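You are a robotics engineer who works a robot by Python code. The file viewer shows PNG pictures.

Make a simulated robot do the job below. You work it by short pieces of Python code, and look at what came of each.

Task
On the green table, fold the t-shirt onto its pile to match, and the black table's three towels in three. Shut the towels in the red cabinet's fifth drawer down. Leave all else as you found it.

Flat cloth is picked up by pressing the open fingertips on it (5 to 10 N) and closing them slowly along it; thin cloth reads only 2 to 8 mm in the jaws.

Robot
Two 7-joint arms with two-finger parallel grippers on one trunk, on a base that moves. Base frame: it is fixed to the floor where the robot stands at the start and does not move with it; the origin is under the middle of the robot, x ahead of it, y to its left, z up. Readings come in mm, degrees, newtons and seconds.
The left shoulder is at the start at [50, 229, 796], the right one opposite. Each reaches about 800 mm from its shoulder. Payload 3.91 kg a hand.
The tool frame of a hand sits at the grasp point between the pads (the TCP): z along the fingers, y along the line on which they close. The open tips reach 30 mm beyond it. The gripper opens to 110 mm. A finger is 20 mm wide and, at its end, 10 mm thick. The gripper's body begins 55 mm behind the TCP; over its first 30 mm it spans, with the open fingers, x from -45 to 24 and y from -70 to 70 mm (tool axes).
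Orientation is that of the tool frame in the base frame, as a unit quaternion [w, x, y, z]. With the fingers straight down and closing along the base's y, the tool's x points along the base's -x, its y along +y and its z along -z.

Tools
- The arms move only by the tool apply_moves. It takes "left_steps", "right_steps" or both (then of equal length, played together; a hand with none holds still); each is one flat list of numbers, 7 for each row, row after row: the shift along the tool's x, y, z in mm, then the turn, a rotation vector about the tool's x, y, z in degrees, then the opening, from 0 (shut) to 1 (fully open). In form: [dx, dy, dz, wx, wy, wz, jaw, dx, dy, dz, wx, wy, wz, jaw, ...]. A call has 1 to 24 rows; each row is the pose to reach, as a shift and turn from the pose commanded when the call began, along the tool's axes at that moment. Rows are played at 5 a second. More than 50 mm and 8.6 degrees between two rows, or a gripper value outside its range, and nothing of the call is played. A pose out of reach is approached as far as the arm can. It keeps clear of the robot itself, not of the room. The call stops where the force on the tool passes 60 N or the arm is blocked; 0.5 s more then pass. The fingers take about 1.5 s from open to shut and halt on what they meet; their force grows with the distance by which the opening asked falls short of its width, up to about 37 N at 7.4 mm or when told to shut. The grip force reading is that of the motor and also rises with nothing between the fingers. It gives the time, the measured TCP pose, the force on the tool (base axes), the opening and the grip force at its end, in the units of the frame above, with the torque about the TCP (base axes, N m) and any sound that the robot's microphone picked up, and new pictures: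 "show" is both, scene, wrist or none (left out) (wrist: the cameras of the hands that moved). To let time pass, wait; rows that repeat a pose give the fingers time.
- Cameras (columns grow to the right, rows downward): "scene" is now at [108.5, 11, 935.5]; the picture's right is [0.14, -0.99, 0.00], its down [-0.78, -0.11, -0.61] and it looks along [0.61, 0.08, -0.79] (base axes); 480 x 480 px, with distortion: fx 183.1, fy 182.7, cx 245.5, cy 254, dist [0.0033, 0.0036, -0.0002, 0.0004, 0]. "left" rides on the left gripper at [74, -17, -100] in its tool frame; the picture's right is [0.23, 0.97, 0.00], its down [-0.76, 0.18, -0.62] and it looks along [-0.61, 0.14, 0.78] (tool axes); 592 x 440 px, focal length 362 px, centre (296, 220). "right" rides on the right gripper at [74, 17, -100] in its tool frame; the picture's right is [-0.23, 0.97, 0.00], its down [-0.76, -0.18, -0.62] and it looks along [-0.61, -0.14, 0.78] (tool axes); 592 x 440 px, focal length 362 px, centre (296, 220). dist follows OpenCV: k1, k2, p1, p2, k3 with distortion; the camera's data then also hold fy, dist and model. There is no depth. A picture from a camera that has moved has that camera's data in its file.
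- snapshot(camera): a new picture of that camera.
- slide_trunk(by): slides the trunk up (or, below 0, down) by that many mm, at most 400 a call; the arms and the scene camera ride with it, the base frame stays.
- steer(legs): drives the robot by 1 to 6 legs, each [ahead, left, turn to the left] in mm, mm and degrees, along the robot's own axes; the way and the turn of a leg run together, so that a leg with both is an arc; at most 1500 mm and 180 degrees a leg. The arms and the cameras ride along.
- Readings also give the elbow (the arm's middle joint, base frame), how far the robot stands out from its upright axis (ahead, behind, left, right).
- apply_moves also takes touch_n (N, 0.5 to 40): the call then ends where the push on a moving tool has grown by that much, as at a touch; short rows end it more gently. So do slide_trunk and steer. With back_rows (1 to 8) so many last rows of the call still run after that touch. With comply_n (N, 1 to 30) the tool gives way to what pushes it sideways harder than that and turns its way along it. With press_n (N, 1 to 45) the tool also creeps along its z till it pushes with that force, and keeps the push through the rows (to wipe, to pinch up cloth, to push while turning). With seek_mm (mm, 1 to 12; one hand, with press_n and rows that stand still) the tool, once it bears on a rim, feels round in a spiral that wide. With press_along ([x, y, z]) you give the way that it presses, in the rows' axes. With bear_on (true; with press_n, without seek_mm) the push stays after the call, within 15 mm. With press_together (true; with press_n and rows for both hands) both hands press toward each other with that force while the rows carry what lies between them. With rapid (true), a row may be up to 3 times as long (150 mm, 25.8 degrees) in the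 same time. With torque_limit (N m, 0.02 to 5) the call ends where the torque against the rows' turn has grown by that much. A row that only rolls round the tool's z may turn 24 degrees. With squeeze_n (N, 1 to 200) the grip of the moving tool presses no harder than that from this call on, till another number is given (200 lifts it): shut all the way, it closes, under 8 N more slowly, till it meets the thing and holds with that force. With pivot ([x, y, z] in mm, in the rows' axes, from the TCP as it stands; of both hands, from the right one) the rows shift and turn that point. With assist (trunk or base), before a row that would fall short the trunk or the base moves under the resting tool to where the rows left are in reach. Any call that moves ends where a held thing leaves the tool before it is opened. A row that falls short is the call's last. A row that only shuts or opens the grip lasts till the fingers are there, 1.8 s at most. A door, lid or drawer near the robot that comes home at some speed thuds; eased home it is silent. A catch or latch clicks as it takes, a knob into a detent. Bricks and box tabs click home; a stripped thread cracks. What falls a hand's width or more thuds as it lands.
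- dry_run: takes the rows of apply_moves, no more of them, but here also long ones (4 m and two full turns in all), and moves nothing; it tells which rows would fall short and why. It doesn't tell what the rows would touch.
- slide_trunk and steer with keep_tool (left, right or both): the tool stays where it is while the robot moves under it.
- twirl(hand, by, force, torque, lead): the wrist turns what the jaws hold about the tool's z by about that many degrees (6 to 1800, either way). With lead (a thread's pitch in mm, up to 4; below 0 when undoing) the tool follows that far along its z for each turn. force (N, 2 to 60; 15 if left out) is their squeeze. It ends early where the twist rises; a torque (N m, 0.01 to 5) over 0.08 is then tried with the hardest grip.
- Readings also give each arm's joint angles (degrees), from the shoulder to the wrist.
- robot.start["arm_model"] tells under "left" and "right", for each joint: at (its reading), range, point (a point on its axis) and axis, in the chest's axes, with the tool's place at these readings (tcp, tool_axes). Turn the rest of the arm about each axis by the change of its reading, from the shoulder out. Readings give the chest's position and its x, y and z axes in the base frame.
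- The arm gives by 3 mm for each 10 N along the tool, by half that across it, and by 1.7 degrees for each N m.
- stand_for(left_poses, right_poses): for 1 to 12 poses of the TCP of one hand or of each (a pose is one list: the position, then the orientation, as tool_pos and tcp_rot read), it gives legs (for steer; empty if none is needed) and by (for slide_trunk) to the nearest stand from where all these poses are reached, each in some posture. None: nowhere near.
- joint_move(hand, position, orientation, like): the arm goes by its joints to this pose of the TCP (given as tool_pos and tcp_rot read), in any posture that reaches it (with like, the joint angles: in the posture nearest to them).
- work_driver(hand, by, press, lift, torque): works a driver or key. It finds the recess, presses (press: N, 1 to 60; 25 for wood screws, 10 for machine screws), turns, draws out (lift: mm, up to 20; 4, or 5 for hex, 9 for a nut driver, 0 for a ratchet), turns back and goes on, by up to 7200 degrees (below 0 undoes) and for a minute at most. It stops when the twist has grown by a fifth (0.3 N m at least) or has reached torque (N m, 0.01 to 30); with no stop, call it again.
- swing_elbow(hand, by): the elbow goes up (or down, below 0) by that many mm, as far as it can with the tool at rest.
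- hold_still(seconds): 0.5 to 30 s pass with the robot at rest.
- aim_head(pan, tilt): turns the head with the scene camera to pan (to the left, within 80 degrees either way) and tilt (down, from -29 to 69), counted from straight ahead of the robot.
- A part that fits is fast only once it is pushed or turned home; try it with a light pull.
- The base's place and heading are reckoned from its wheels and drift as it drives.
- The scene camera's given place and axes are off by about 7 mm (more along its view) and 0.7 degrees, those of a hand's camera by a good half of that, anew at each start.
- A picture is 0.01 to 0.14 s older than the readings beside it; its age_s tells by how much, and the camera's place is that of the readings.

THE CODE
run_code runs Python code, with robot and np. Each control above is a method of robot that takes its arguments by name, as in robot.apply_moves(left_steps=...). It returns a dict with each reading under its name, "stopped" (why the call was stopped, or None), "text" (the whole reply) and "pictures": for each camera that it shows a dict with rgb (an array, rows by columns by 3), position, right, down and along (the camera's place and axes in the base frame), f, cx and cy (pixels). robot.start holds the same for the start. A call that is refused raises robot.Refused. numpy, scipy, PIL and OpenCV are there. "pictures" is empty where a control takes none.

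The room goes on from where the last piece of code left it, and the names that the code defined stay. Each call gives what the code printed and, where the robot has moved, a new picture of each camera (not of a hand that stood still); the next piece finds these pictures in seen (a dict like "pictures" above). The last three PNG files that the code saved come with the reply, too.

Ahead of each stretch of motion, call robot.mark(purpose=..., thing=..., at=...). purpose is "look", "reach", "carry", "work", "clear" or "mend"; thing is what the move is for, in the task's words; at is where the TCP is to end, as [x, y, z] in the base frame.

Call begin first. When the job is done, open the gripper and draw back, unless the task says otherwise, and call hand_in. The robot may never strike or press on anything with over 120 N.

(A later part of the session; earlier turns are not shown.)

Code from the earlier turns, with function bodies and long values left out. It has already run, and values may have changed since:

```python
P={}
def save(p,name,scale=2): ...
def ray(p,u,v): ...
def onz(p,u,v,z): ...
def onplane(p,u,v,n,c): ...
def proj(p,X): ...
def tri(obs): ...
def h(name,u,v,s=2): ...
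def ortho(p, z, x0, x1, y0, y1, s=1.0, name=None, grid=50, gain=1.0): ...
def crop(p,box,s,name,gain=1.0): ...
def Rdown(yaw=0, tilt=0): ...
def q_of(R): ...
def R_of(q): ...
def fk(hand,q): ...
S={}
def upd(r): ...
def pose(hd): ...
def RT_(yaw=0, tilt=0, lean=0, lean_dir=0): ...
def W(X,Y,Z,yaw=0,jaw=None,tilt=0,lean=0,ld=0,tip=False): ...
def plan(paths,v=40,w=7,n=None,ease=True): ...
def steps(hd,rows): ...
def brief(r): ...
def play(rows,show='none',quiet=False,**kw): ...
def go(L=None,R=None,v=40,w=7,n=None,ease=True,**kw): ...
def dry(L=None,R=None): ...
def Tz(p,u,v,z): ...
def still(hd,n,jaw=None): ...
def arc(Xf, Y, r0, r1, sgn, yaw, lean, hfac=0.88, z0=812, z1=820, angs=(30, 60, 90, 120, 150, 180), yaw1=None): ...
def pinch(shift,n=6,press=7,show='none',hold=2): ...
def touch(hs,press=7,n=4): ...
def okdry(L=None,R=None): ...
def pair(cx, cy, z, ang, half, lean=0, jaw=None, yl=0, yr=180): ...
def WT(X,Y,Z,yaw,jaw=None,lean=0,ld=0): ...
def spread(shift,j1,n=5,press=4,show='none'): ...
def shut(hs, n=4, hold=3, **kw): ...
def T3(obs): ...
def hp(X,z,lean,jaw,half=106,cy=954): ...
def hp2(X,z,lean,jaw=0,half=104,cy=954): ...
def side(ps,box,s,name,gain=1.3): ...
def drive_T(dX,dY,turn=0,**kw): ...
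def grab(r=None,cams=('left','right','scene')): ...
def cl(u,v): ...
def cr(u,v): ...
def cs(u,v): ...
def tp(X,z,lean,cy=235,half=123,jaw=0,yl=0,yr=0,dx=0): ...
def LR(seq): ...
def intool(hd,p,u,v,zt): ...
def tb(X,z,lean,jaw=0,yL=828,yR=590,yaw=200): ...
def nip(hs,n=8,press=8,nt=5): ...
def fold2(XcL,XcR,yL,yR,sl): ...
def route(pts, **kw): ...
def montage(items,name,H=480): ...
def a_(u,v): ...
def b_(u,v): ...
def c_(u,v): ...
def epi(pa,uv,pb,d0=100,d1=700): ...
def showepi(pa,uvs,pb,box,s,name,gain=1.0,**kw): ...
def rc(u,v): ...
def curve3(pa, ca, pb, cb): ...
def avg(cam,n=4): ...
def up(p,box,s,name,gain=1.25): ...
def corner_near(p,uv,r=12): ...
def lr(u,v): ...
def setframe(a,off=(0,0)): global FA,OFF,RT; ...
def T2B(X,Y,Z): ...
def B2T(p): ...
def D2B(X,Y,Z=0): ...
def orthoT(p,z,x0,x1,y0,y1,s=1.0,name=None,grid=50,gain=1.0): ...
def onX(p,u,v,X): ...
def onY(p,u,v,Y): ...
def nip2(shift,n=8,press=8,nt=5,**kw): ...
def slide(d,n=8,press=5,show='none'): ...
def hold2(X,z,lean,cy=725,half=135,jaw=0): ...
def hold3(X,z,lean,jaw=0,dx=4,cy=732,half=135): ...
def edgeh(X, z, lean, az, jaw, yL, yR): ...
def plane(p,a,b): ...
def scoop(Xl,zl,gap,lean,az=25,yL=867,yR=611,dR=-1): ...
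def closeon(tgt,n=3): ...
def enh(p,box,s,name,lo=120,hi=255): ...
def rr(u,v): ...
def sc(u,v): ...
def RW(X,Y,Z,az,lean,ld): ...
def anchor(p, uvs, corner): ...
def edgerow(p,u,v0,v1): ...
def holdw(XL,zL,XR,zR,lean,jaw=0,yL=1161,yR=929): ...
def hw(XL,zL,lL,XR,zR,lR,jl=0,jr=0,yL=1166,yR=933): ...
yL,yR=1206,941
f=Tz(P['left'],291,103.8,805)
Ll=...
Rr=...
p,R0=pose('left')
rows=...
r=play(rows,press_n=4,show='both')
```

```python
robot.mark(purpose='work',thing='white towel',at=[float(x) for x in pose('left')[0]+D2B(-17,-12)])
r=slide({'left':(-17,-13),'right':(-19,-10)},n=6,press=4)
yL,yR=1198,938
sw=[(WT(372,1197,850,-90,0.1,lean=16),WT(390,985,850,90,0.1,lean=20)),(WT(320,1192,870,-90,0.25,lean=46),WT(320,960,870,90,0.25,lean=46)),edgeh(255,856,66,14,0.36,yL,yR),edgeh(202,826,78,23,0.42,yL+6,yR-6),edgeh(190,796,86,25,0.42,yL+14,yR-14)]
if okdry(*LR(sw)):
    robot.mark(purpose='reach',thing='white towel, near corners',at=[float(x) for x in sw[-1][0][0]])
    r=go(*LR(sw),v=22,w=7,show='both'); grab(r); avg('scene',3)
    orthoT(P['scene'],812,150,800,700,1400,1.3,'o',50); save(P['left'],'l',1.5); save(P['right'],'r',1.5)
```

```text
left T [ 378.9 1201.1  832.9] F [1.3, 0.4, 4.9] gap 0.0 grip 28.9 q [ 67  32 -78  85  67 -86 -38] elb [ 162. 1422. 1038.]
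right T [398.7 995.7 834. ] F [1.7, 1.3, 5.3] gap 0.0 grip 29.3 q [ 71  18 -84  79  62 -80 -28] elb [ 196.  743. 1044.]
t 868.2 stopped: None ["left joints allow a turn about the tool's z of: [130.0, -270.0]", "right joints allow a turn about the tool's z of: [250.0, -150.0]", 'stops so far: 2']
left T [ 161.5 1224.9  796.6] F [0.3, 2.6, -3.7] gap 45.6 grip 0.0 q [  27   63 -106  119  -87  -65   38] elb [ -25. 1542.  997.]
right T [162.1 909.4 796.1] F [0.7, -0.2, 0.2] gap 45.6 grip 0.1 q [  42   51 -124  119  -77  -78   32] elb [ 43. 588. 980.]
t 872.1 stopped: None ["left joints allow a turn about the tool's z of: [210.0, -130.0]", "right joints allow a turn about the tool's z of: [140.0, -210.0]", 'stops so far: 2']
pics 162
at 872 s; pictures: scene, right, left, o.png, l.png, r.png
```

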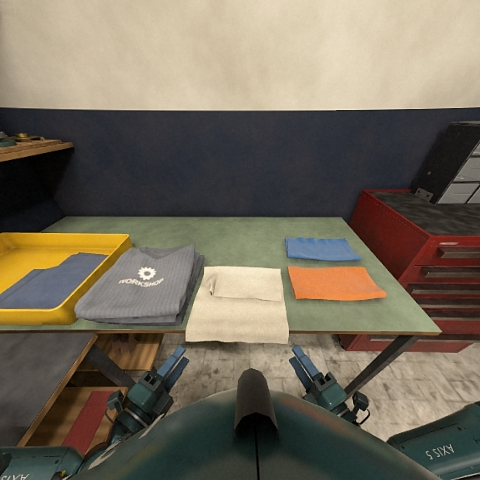

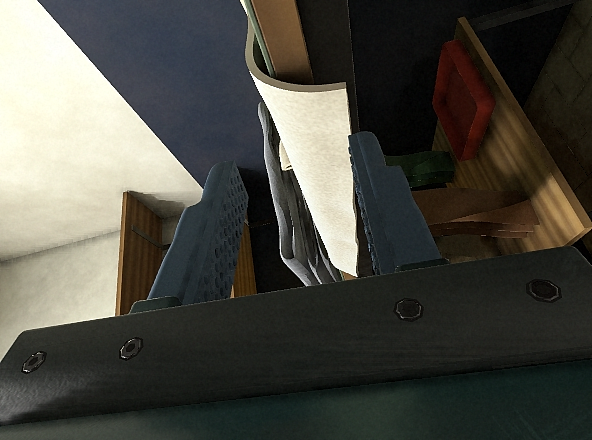

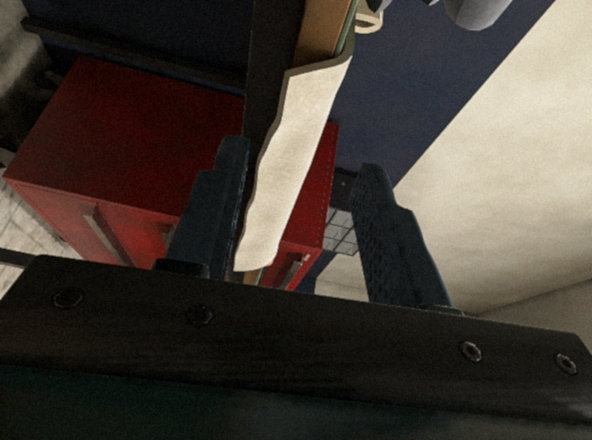

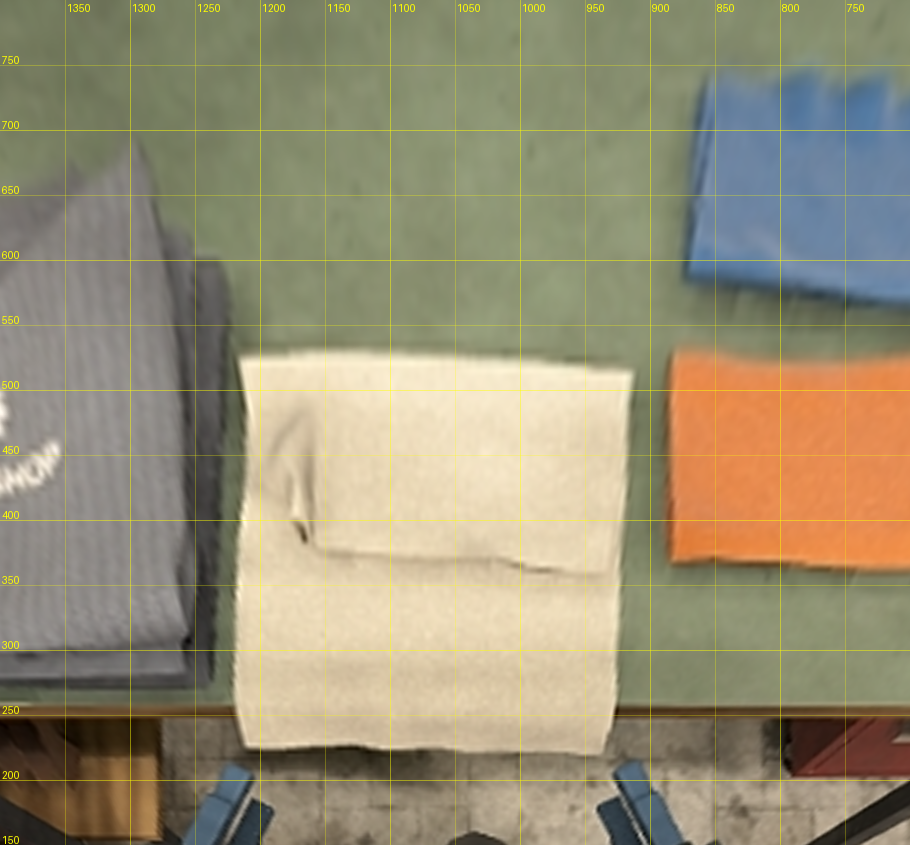

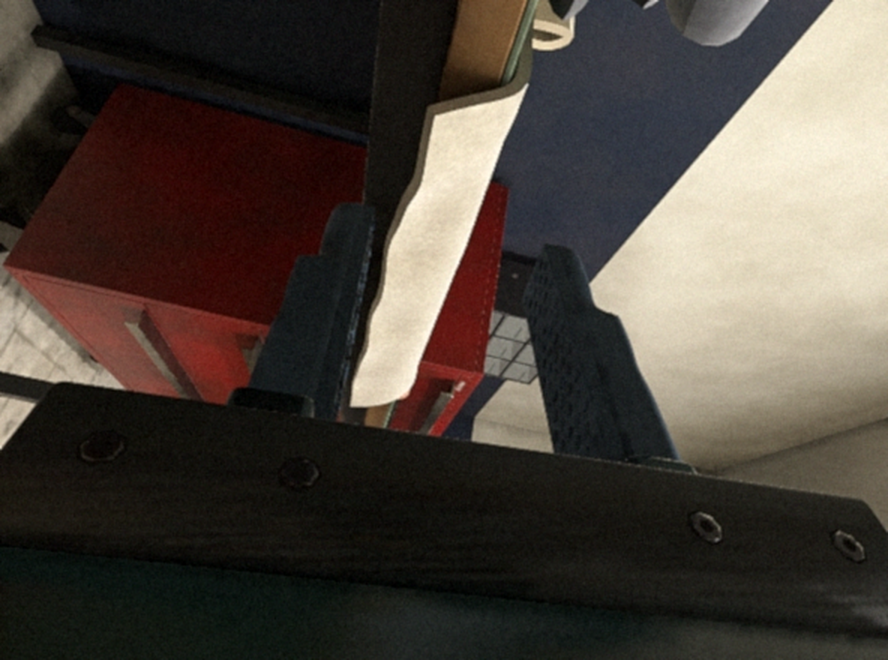

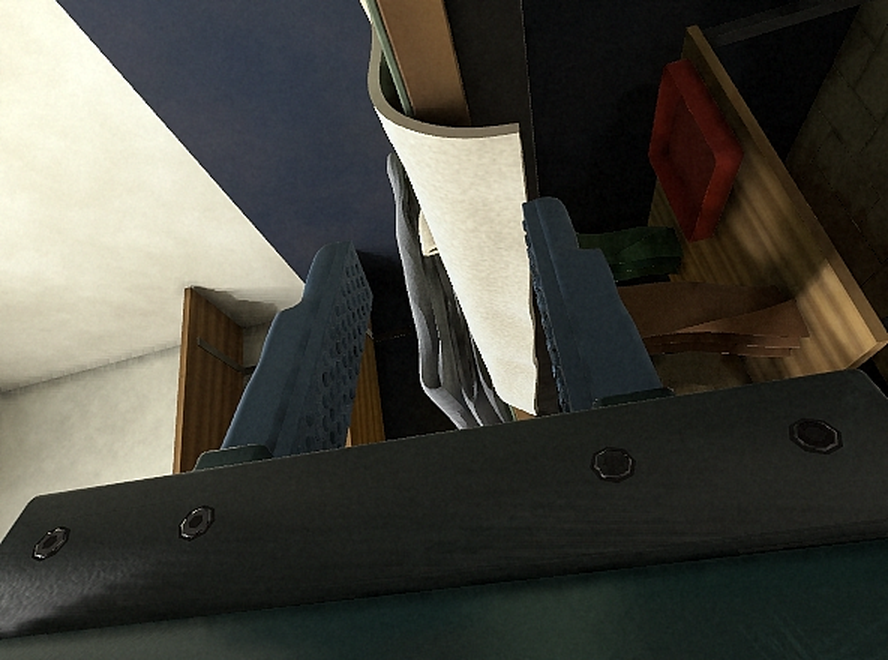

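```python
Ll=[edgeh(200,836,82,23,0.36,1206,941)[0],edgeh(285,866,66,15,0.32,1195,941)[0],WT(345,1178,882,-50,0.3,lean=42),WT(380,1167,858,0,0.26,lean=18)]
if okdry(Ll):
    robot.mark(purpose='mend',thing='white towel, tucked corner',at=[float(x) for x in Ll[-1][0]])
    r=go(L=Ll,v=28,w=7.5,show='both'); grab(r); avg('left',3)
    up(P['left'],(180,0,460,260),3.6,'l',1.0)
```

```text
left T [ 371.6 1167.7  887.3] F [-0.4, 0.7, -0.7] gap 27.4 grip 0.0 q [ 53  26 -54 100  43 -99  54] elb [ 143. 1398.  978.]
right T [162.4 909.4 796.3] F [0.4, -0.3, 0.3] gap 45.6 grip 0.0 q [  42   51 -124  120  -77  -78   32] elb [ 43. 587. 980.]
t 876.7 stopped: None ["left joints allow a turn about the tool's z of: [240.0, -170.0]", 'stops so far: 2']
pics 163
at 877 s; pictures: scene, left, l.png
```

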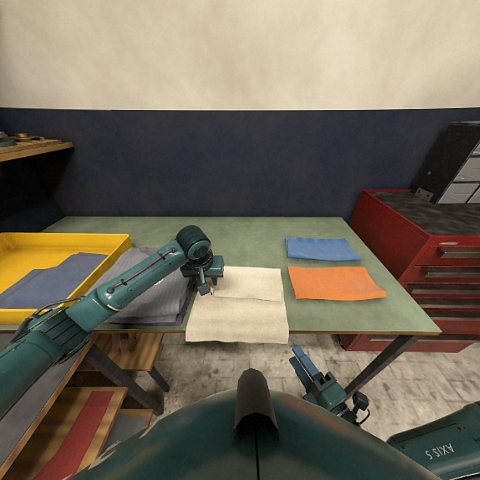

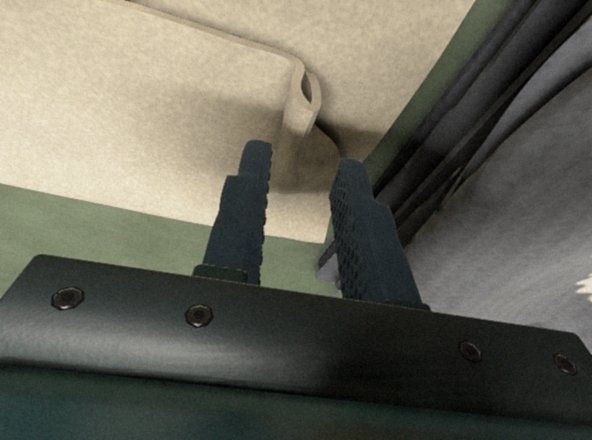

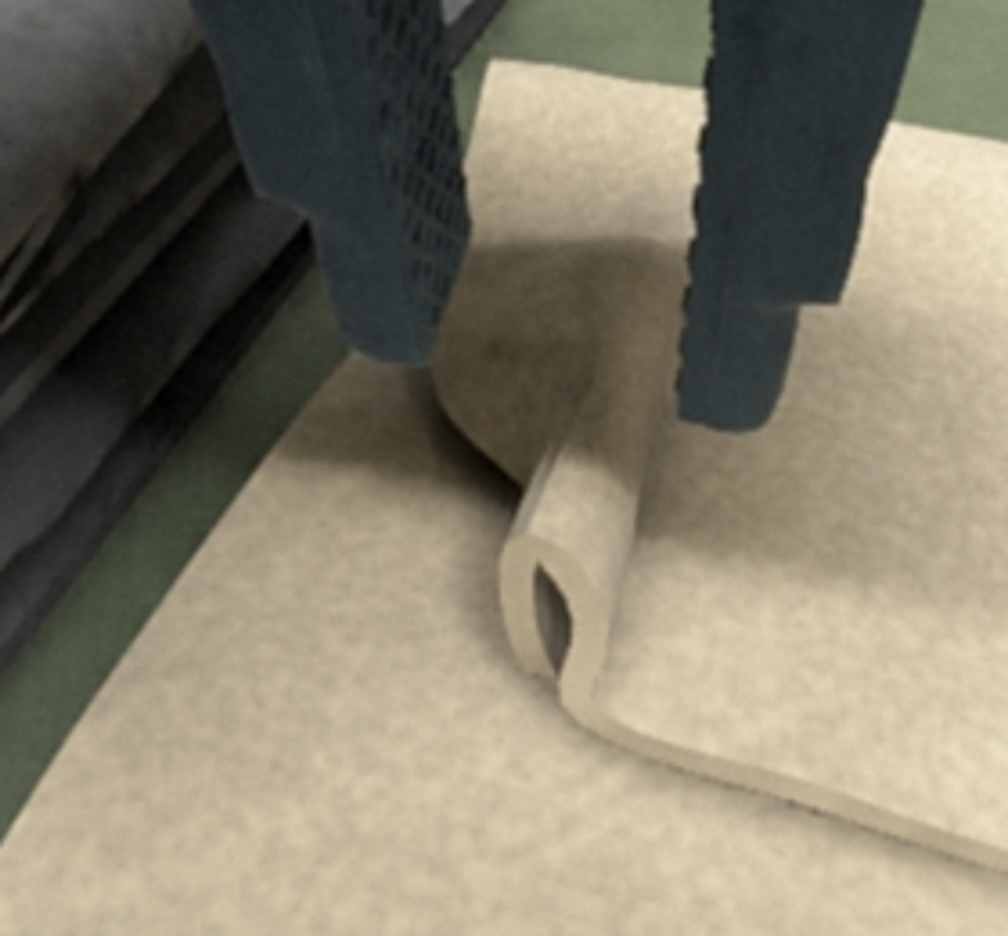

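```python
f=Tz(P['left'],460-565/3.6,260-700/3.6,805); A=onX(P['left'],460-535/3.6,260-545/3.6,f[0]); print(f,A)
r=go(L=[WT(A[0]+9,A[1],A[2]+8,0,0.24,lean=14),WT(A[0]+9,A[1],A[2]-11,0,0.22,lean=12)],v=14,quiet=True)
r=shut(['left'],n=2,hold=3,squeeze_n=6)
r=go(L=[WT(A[0]+8,A[1]+10,A[2]+15,0,0,lean=12),WT(A[0]+16,A[1]+12,A[2]+42,0,0,lean=8)],v=14,show='both'); grab(r); avg('left',3)
up(P['left'],(180,0,460,260),3.6,'l',1.0); crop(P['scene'],(170,240,300,350),7,'s')
```

```text
[ 370.  1164.2  805. ] [ 370. 1170.  834.]
left T [ 373.2 1170.2  851.7] F [-0.2, 0.5, -0.4] gap 4.6 grip 21.1 q [ 51  25 -55  93  45 -98  50] elb [ 140. 1391.  970.]
right T [162.4 909.4 796.3] F [0.4, -0.4, 0.2] gap 45.6 grip 0.0 q [  42   51 -124  120  -77  -78   32] elb [ 43. 587. 980.]
t 879.6 stopped: None ["left joints allow a turn about the tool's z of: [240.0, -170.0]", 'stops so far: 2']
left T [ 381.5 1182.2  905.9] F [-0.3, 0.1, -0.4] gap 5.3 grip 8.8 q [  57   24  -51   90   52 -106   48] elb [ 159. 1387.  995.]
right T [162.3 909.5 796.3] F [0.4, -0.5, 0.2] gap 45.6 grip 0.1 q [  42   51 -124  120  -77  -78   32] elb [ 43. 587. 980.]
t 881.2 stopped: None ["left joints allow a turn about the tool's z of: [230.0, -130.0]", 'stops so far: 2']
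pics 164
at 881 s; pictures: scene, left, l.png, s.png
```

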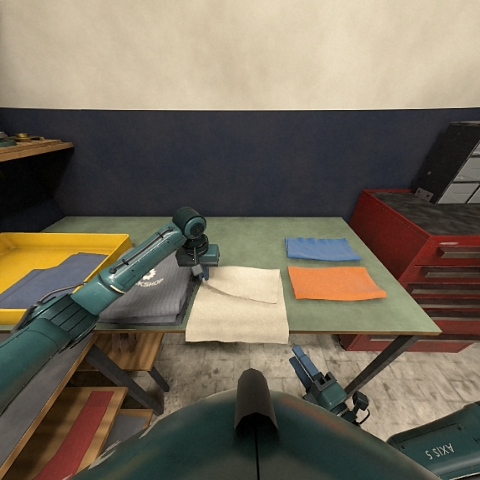

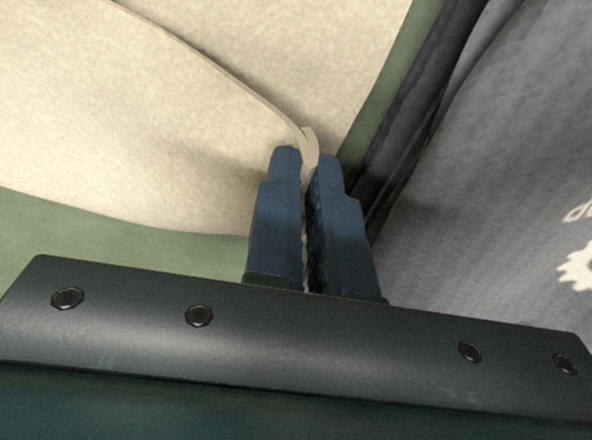

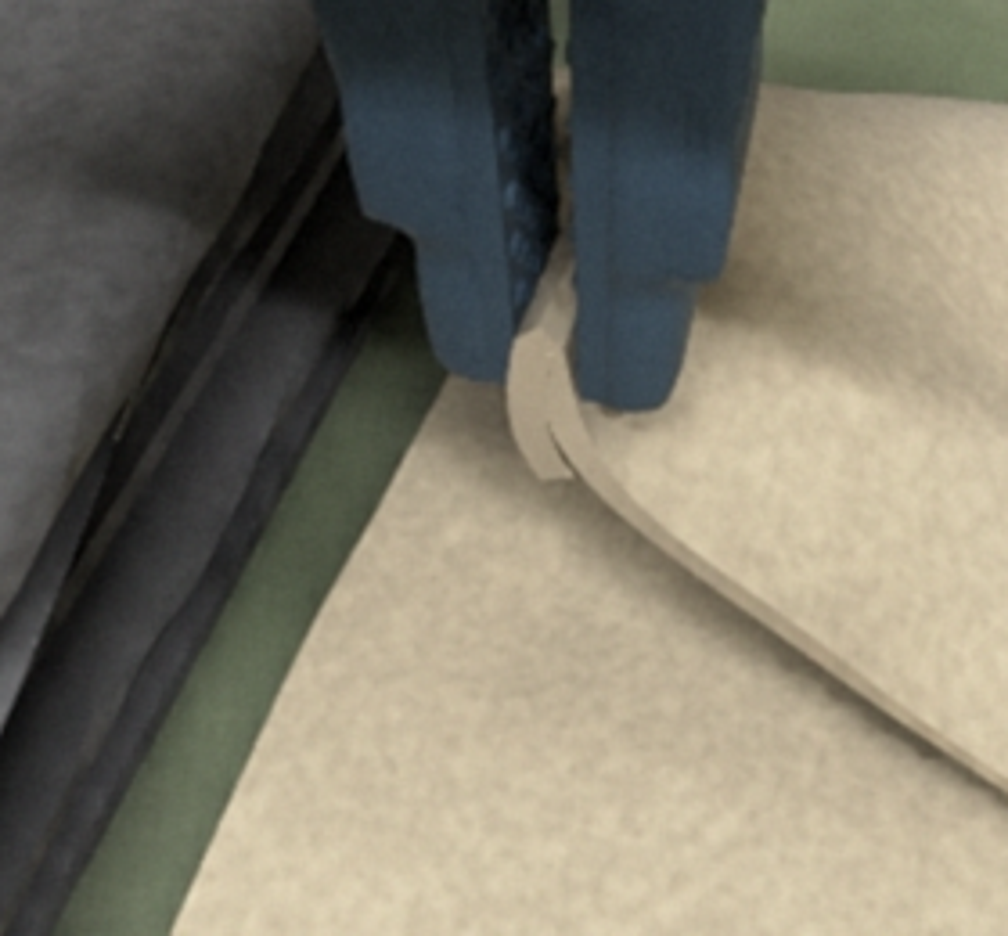

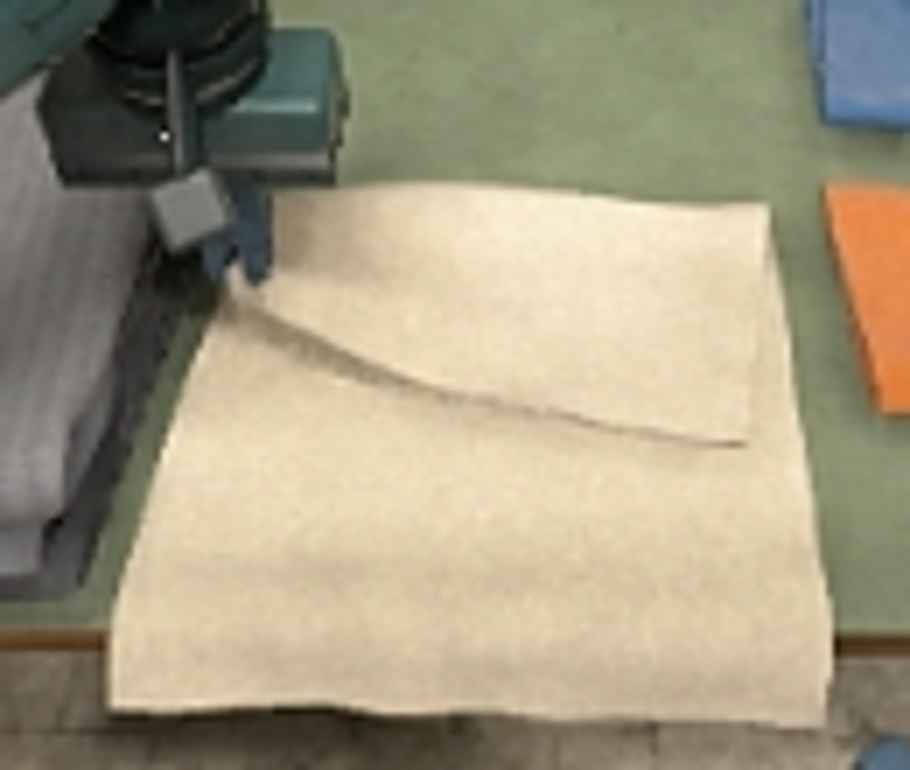

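```python
r=go(L=[WT(384,1178,876,0,0.4,lean=10)],n=3,ease=False,squeeze_n=200,show='both'); grab(r); avg('left',3); avg('scene',3)
up(P['left'],(130,0,460,260),3.2,'l',1.0); orthoT(P['scene'],812,150,800,700,1400,1.3,'o',50)
```

```text
left T [ 378.8 1178.1  905.8] F [-0.3, 0.2, 0.1] gap 44.1 grip 0.1 q [  57   24  -52   92   50 -105   49] elb [ 157. 1388.  993.]
right T [162.4 909.4 796.3] F [0.3, -0.4, 0.0] gap 45.6 grip 0.1 q [  42   51 -124  120  -77  -78   32] elb [ 43. 587. 980.]
t 882.3 stopped: None ["left joints allow a turn about the tool's z of: [230.0, -130.0]", 'stops so far: 2']
pics 165
at 882 s; pictures: scene, left, l.png, o.png
```

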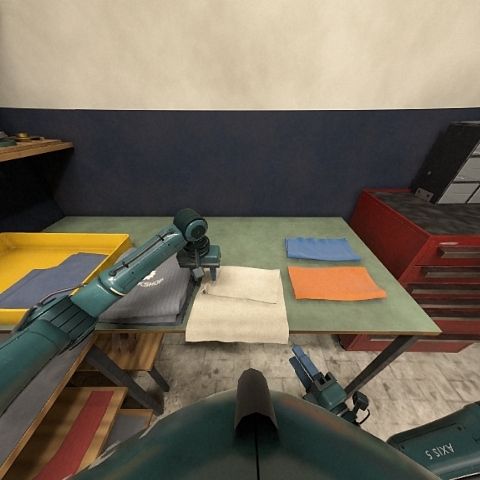

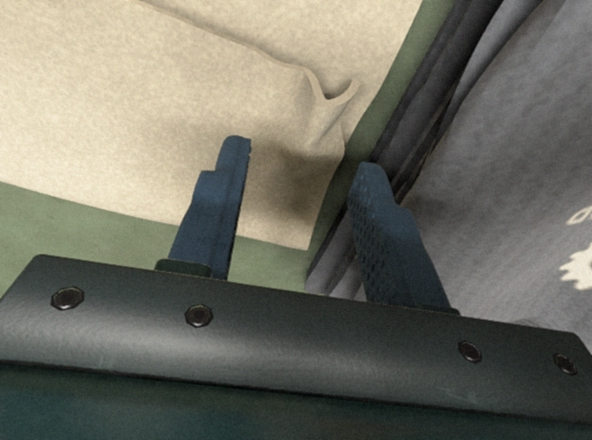

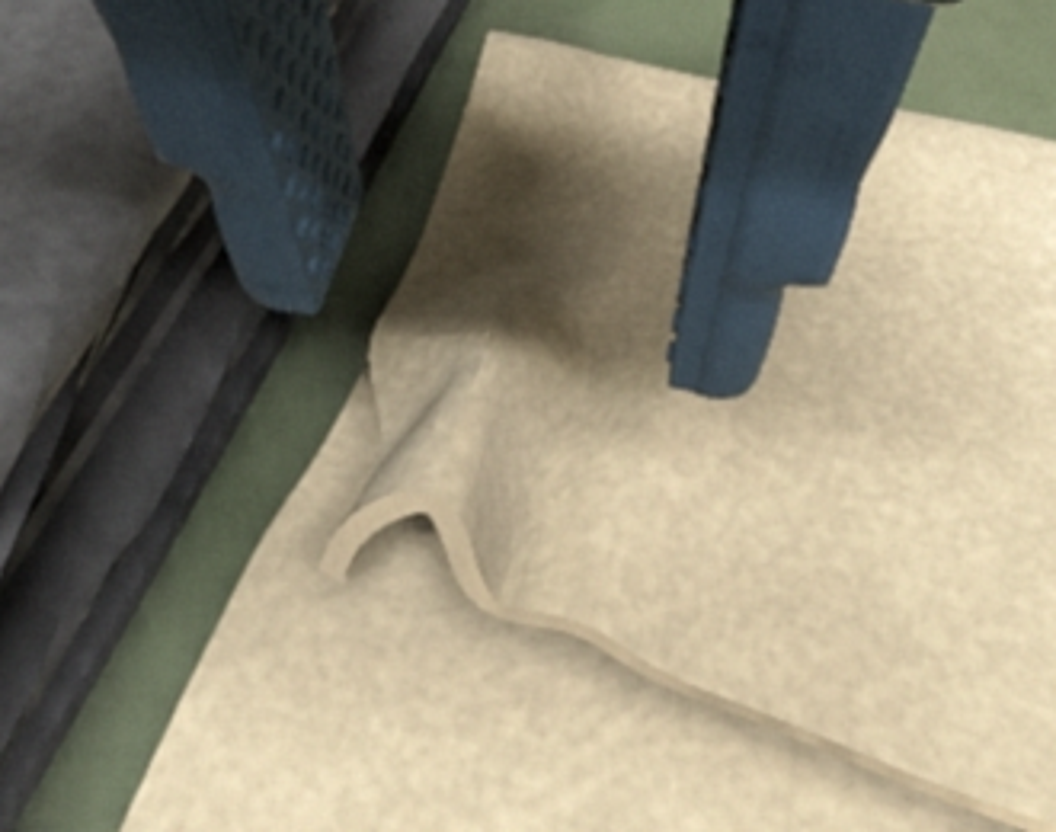

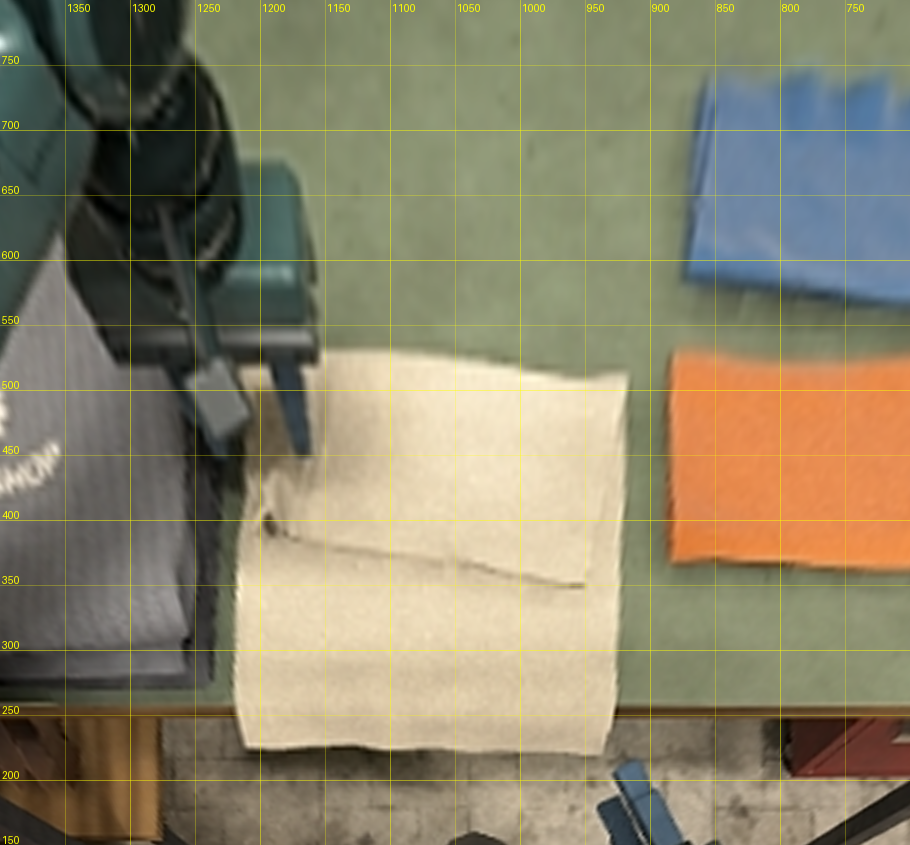

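```python
cL=T3([(P['left162'],286,71),(P['right162'],357,276)]); cR=T3([(P['right162'],345,83),(P['left162'],234,269)]); print(cL,cR)
print(T3([(P['left162'],286,71),(P['scene162'],186.5,341.5+3)]),T3([(P['right162'],345,83),(P['scene162'],287,343.5+3)]))
for uv in [(286,71),(310,65),(335,60),(348,55),(353,40)]: print('L',onY(P['left162'],*uv,1220))
for uv in [(345,83),(315,87),(285,84),(262,73),(250,55),(250,30)]: print('R',onY(P['right162'],*uv,928))
```

```text
(array([ 228., 1221.,  777.]), [3.6, 3.6]) (array([229., 925., 768.]), [4.2, 4.2])
(array([ 232., 1216.,  780.]), [1.6, 1.6]) (array([233., 929., 763.]), [0.7, 0.7])
L [ 230. 1220.  781.]
L [ 238. 1220.  790.]
L [ 246. 1220.  801.]
L [ 252. 1220.  807.]
L [ 263. 1220.  808.]
R [232. 928. 763.]
R [235. 928. 777.]
R [242. 928. 791.]
R [255. 928. 801.]
R [270. 928. 806.]
R [290. 928. 803.]
at 882 s; pictures: none, as the robot has not moved
```

```python
def sc2(L,R,gap,lean,yL=1203,yR=945): return (scoop(L[0],L[1],gap,lean,yL=yL,yR=yR,dR=0)[0],scoop(R[0],R[1],gap,lean,yL=yL,yR=yR,dR=0)[1])
pr,Rr0=pose('right')
back=[(WT(340,1182,885,-50,0.4,lean=42),(pr,Rr0,0.42)),(edgeh(270,864,66,15,0.42,1198,941)[0],(pr,Rr0,0.42)),(edgeh(202,828,80,23,0.44,1210,941)[0],(pr,Rr0,0.44))]
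s1=[sc2((196,768),(200,754),52,90,1219,930),sc2((215,767),(215,753),56,94,1214,934),sc2((245,768),(245,755),56,98)]
s2=[sc2((245,779),(245,767),46,98),sc2((238,790),(236,783),32,96),sc2((240,798),(238,796),24,92),sc2((245,802),(245,802),18,88)]
def e2(XL,zL,XR,zR,lean,az,jaw=0,yL=1203,yR=945): return (edgeh(XL,zL,lean,az,jaw,yL,yR)[0],edgeh(XR,zR,lean,az,jaw,yL,yR)[1])
fo=[e2(257,850,256,848,68,25),e2(306,899,300,890,45,22),e2(372,914,358,900,22,19,yR=943),e2(428,893,408,882,8,16,yL=1202,yR=941),e2(459,856,434,850,0,15,yL=1201,yR=940),e2(466,833,441,830,-2,15,yL=1200,yR=939)]
if okdry(*LR(back+s1+s2+fo)):
    robot.mark(purpose='reach',thing='white towel, near corners',at=[float(x) for x in s2[-1][0][0]])
    r=go(*LR(back+s1),v=22,w=7.5,quiet=True)
    r=go(*LR(s2),n=9,show='both',touch_n=10); grab(r)
    save(P['left'],'l',1.5); save(P['right'],'r',1.5); crop(P['scene'],(160,250,330,400),5,'s')
```

```text
left T [ 217.8 1216.1  811.7] F [0.7, 2.7, -4.0] gap 18.6 grip 0.0 q [  31   60 -100  117  -82  -60   38] elb [  -6. 1534.  994.]
right T [218.2 932.1 812.3] F [0.4, -0.5, 0.1] gap 18.6 grip 0.0 q [  47   48 -119  117  -70  -73   32] elb [ 67. 601. 984.]
t 889.9 stopped: None ["left joints allow a turn about the tool's z of: [210.0, -130.0]", "right joints allow a turn about the tool's z of: [140.0, -210.0]", 'stops so far: 2']
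pics 166
at 890 s; pictures: scene, right, left, l.png, r.png, s.png
```

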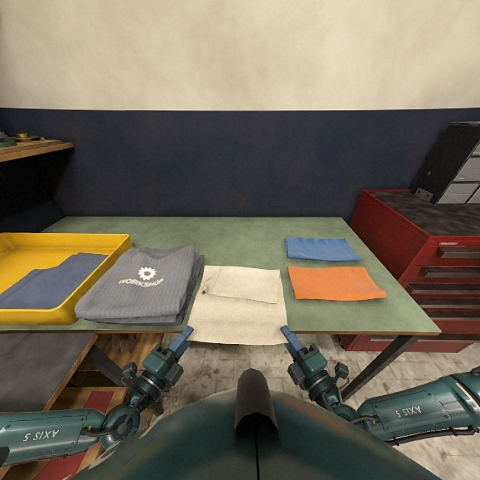

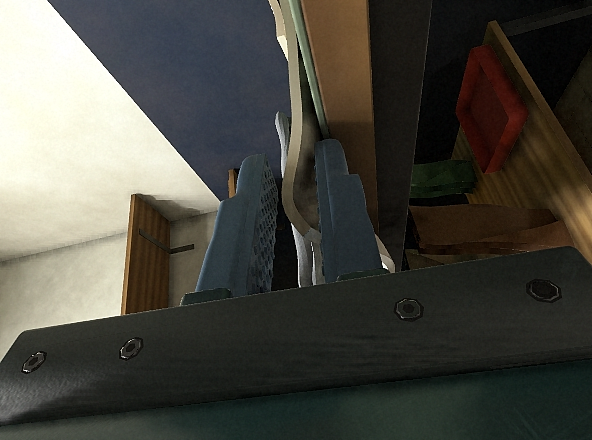

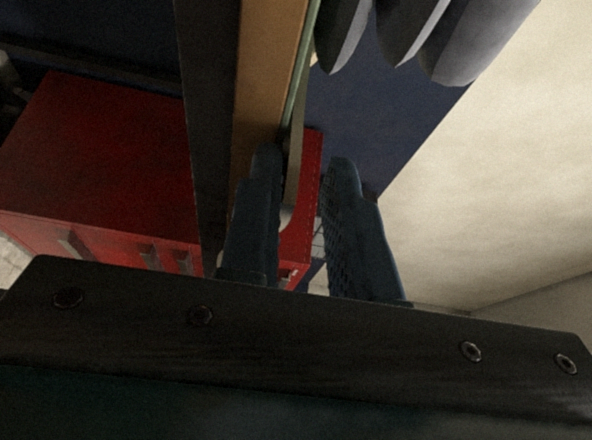

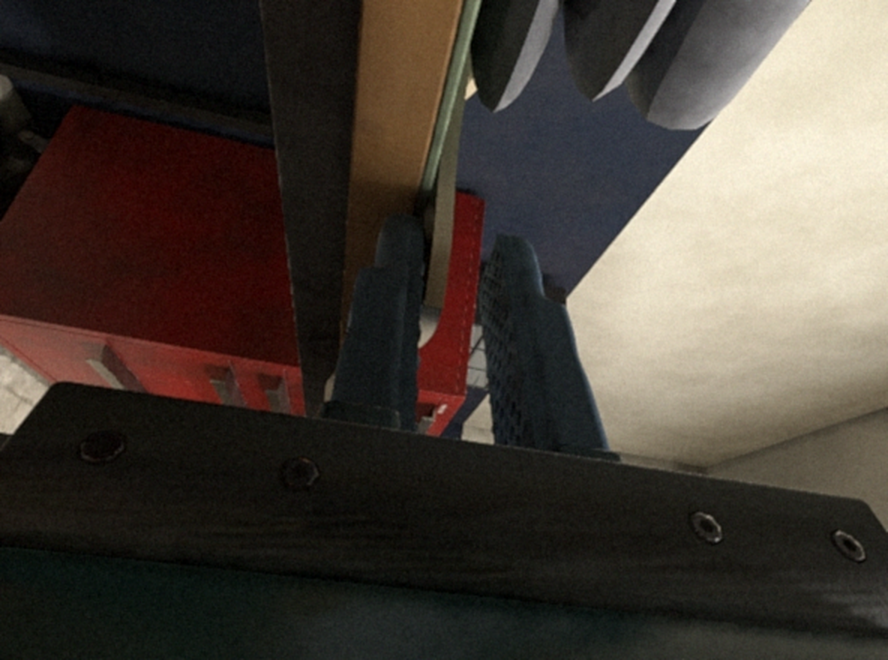

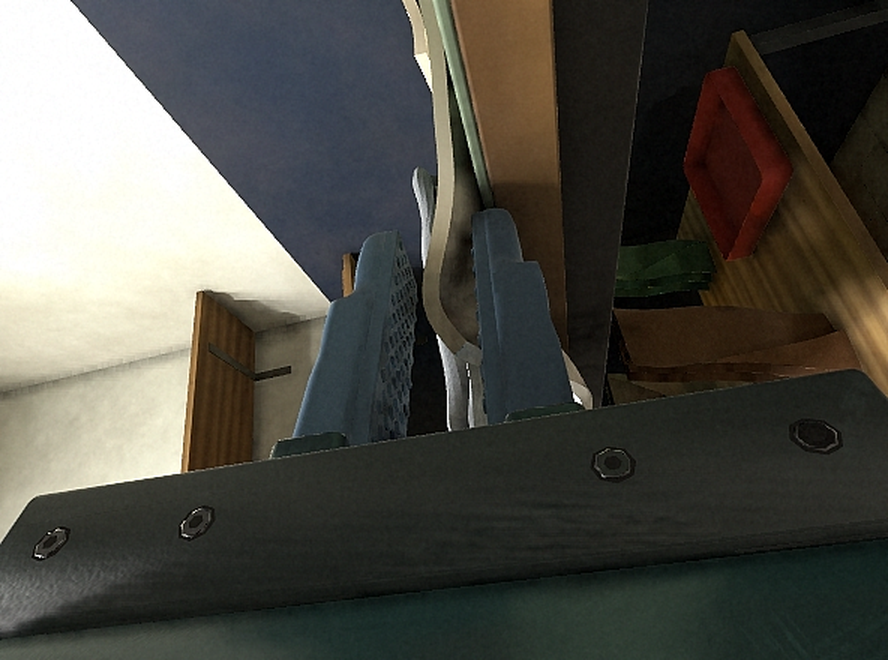

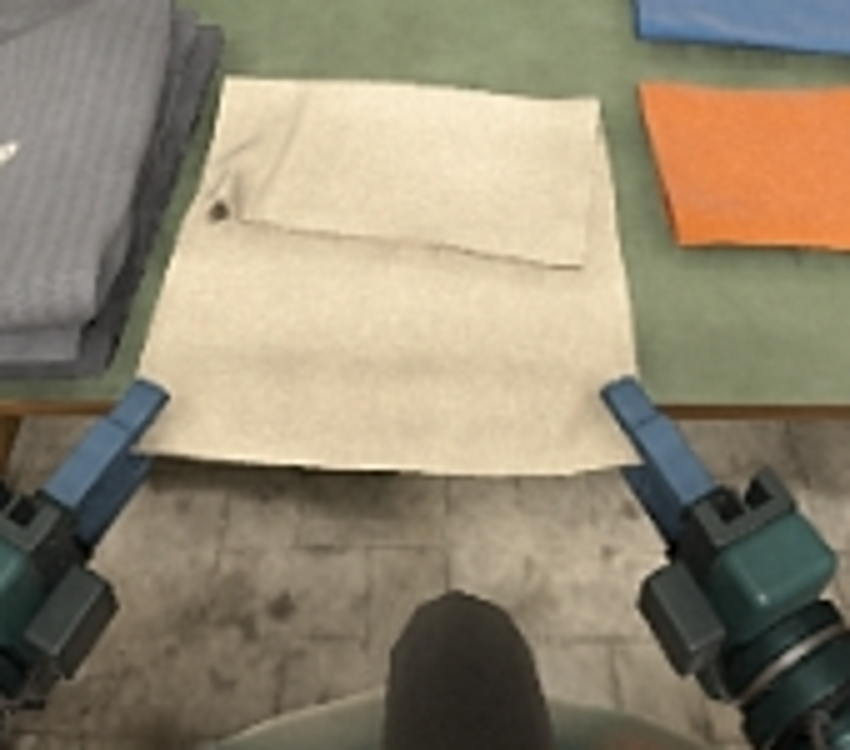

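```python
r=closeon(sc2((245,803),(245,803),3,88))
if min(S['left_finger_gap'],S['right_finger_gap'])>1.5 and okdry(*LR(fo)):
    robot.mark(purpose='work',thing='white towel, second fold',at=[float(x) for x in fo[-1][0][0]])
    r=go(*LR(fo),v=17,w=6,show='both'); grab(r); avg('scene',3)
    orthoT(P['scene'],814,150,800,700,1400,1.3,'o',50); save(P['left'],'l',1.5); save(P['right'],'r',1.5)
```

```text
left T [ 218.  1215.5  805.4] F [0.4, 2.6, -3.8] gap 2.7 grip 37.1 q [  31   59 -100  116  -83  -60   38] elb [  -6. 1532.  990.]
right T [218.2 931.8 804.9] F [0.4, -0.4, 0.2] gap 3.0 grip 37.3 q [  46   47 -119  116  -71  -73   32] elb [ 67. 604. 980.]
t 891.1 stopped: None ["left joints allow a turn about the tool's z of: [210.0, -130.0]", "right joints allow a turn about the tool's z of: [140.0, -210.0]", 'stops so far: 2']
left T [ 466.7 1207.7  861.7] F [-0.4, -0.3, -0.2] gap 2.7 grip 36.7 q [ 81  21 -92  48 102 -76 -66] elb [ 200. 1371. 1096.]
right T [441.6 931.9 859.1] F [0.3, -0.2, 0.5] gap 2.7 grip 37.5 q [  86   22 -104   59  109  -68  -57] elb [ 204.  721. 1118.]
t 896.1 stopped: None ["left joints allow a turn about the tool's z of: [100.0, -240.0]", "right joints allow a turn about the tool's z of: [240.0, -110.0]", 'stops so far: 2']
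pics 167
at 896 s; pictures: scene, right, left, o.png, l.png, r.png
```

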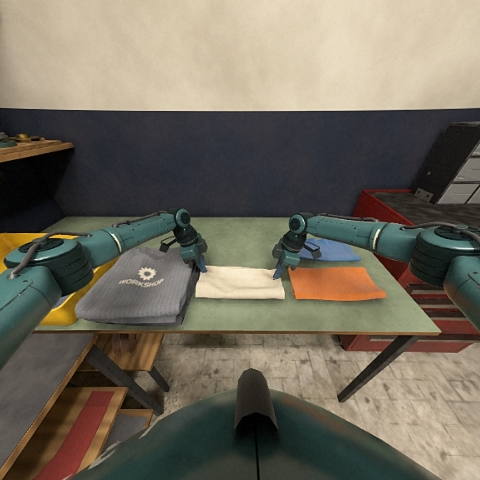

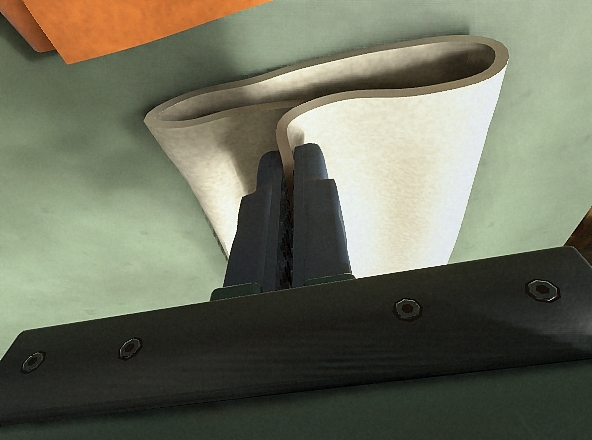

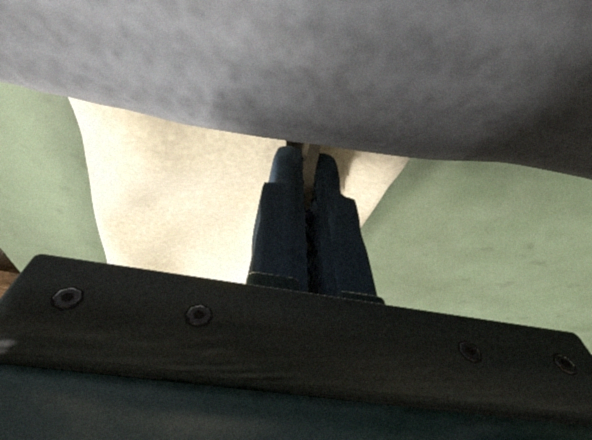

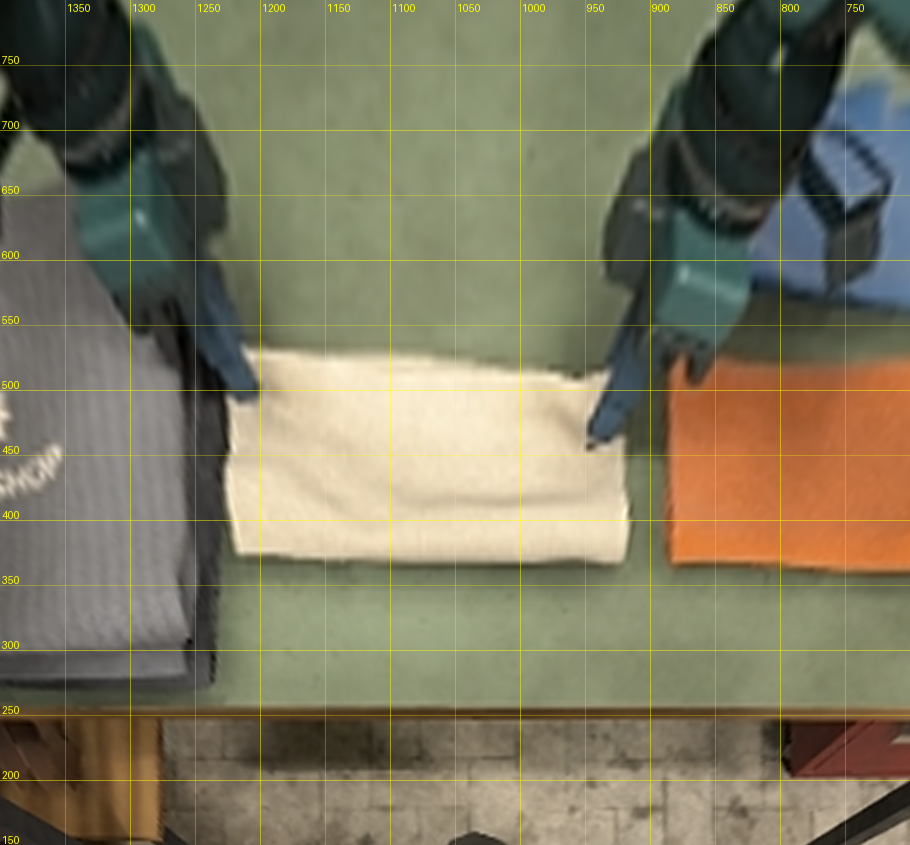

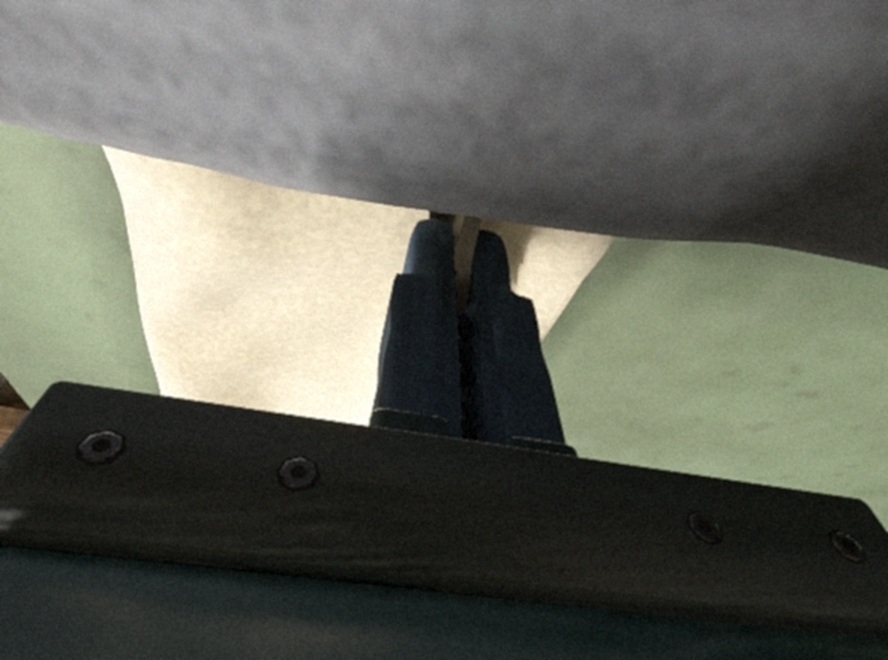

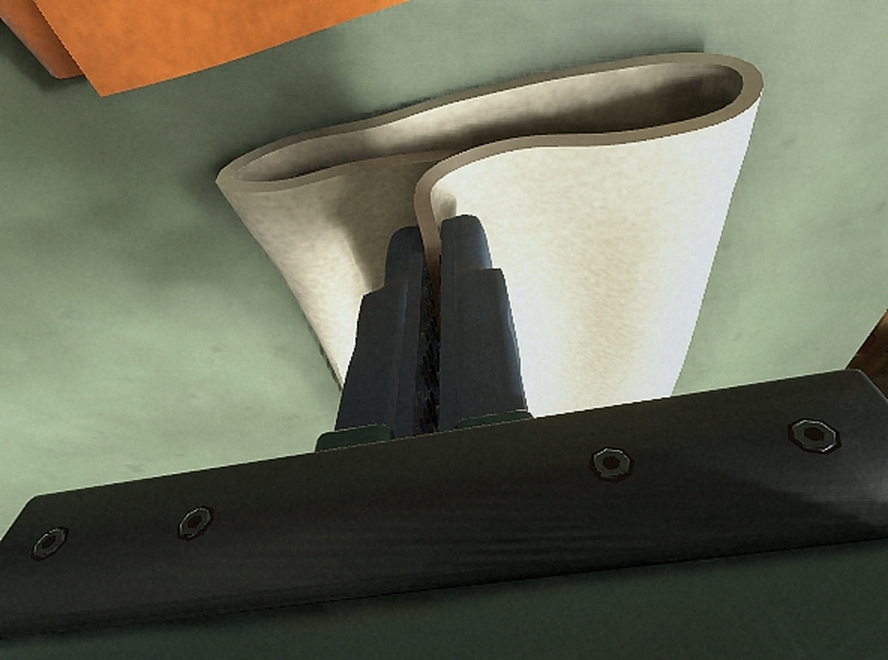

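```python
sw=[e2(476,834,451,830,2,14,0.2,1199,939),e2(508,832,486,829,12,11,0.27,1198,939),e2(528,848,508,844,19,8,0.3,1198,939),e2(490,935,480,935,20,3,0.36,1200,925),e2(360,1000,360,1000,20,0,0.4,1200,895)]
if okdry(*LR(sw)):
    robot.mark(purpose='clear',thing='white towel',at=[float(x) for x in sw[-1][0][0]])
    r=go(*LR(sw[:1]),n=3,ease=False,quiet=True)
    r=go(*LR(sw[1:]),v=20,w=6,show='both'); grab(r); avg('scene',3)
    orthoT(P['scene'],814,150,800,450,1400,1.1,'o',50); save(P['scene'],'s',2); save(P['right'],'r',1.5)
```

```text
left T [ 350.  1199.6 1028.5] F [-0.2, 0.4, -0.7] gap 44.8 grip 0.0 q [ 108   41 -100  108   85  -80  -22] elb [ 144. 1465. 1213.]
right T [ 349.9  894.9 1027.8] F [0.1, -0.3, 0.1] gap 44.8 grip 0.1 q [ 118   39 -113  109   91  -71  -22] elb [ 137.  637. 1255.]
t 901.0 stopped: None ["left joints allow a turn about the tool's z of: [150.0, -190.0]", "right joints allow a turn about the tool's z of: [190.0, -150.0]", 'stops so far: 2']
pics 168
at 901 s; pictures: scene, right, left, o.png, s.png, r.png
```

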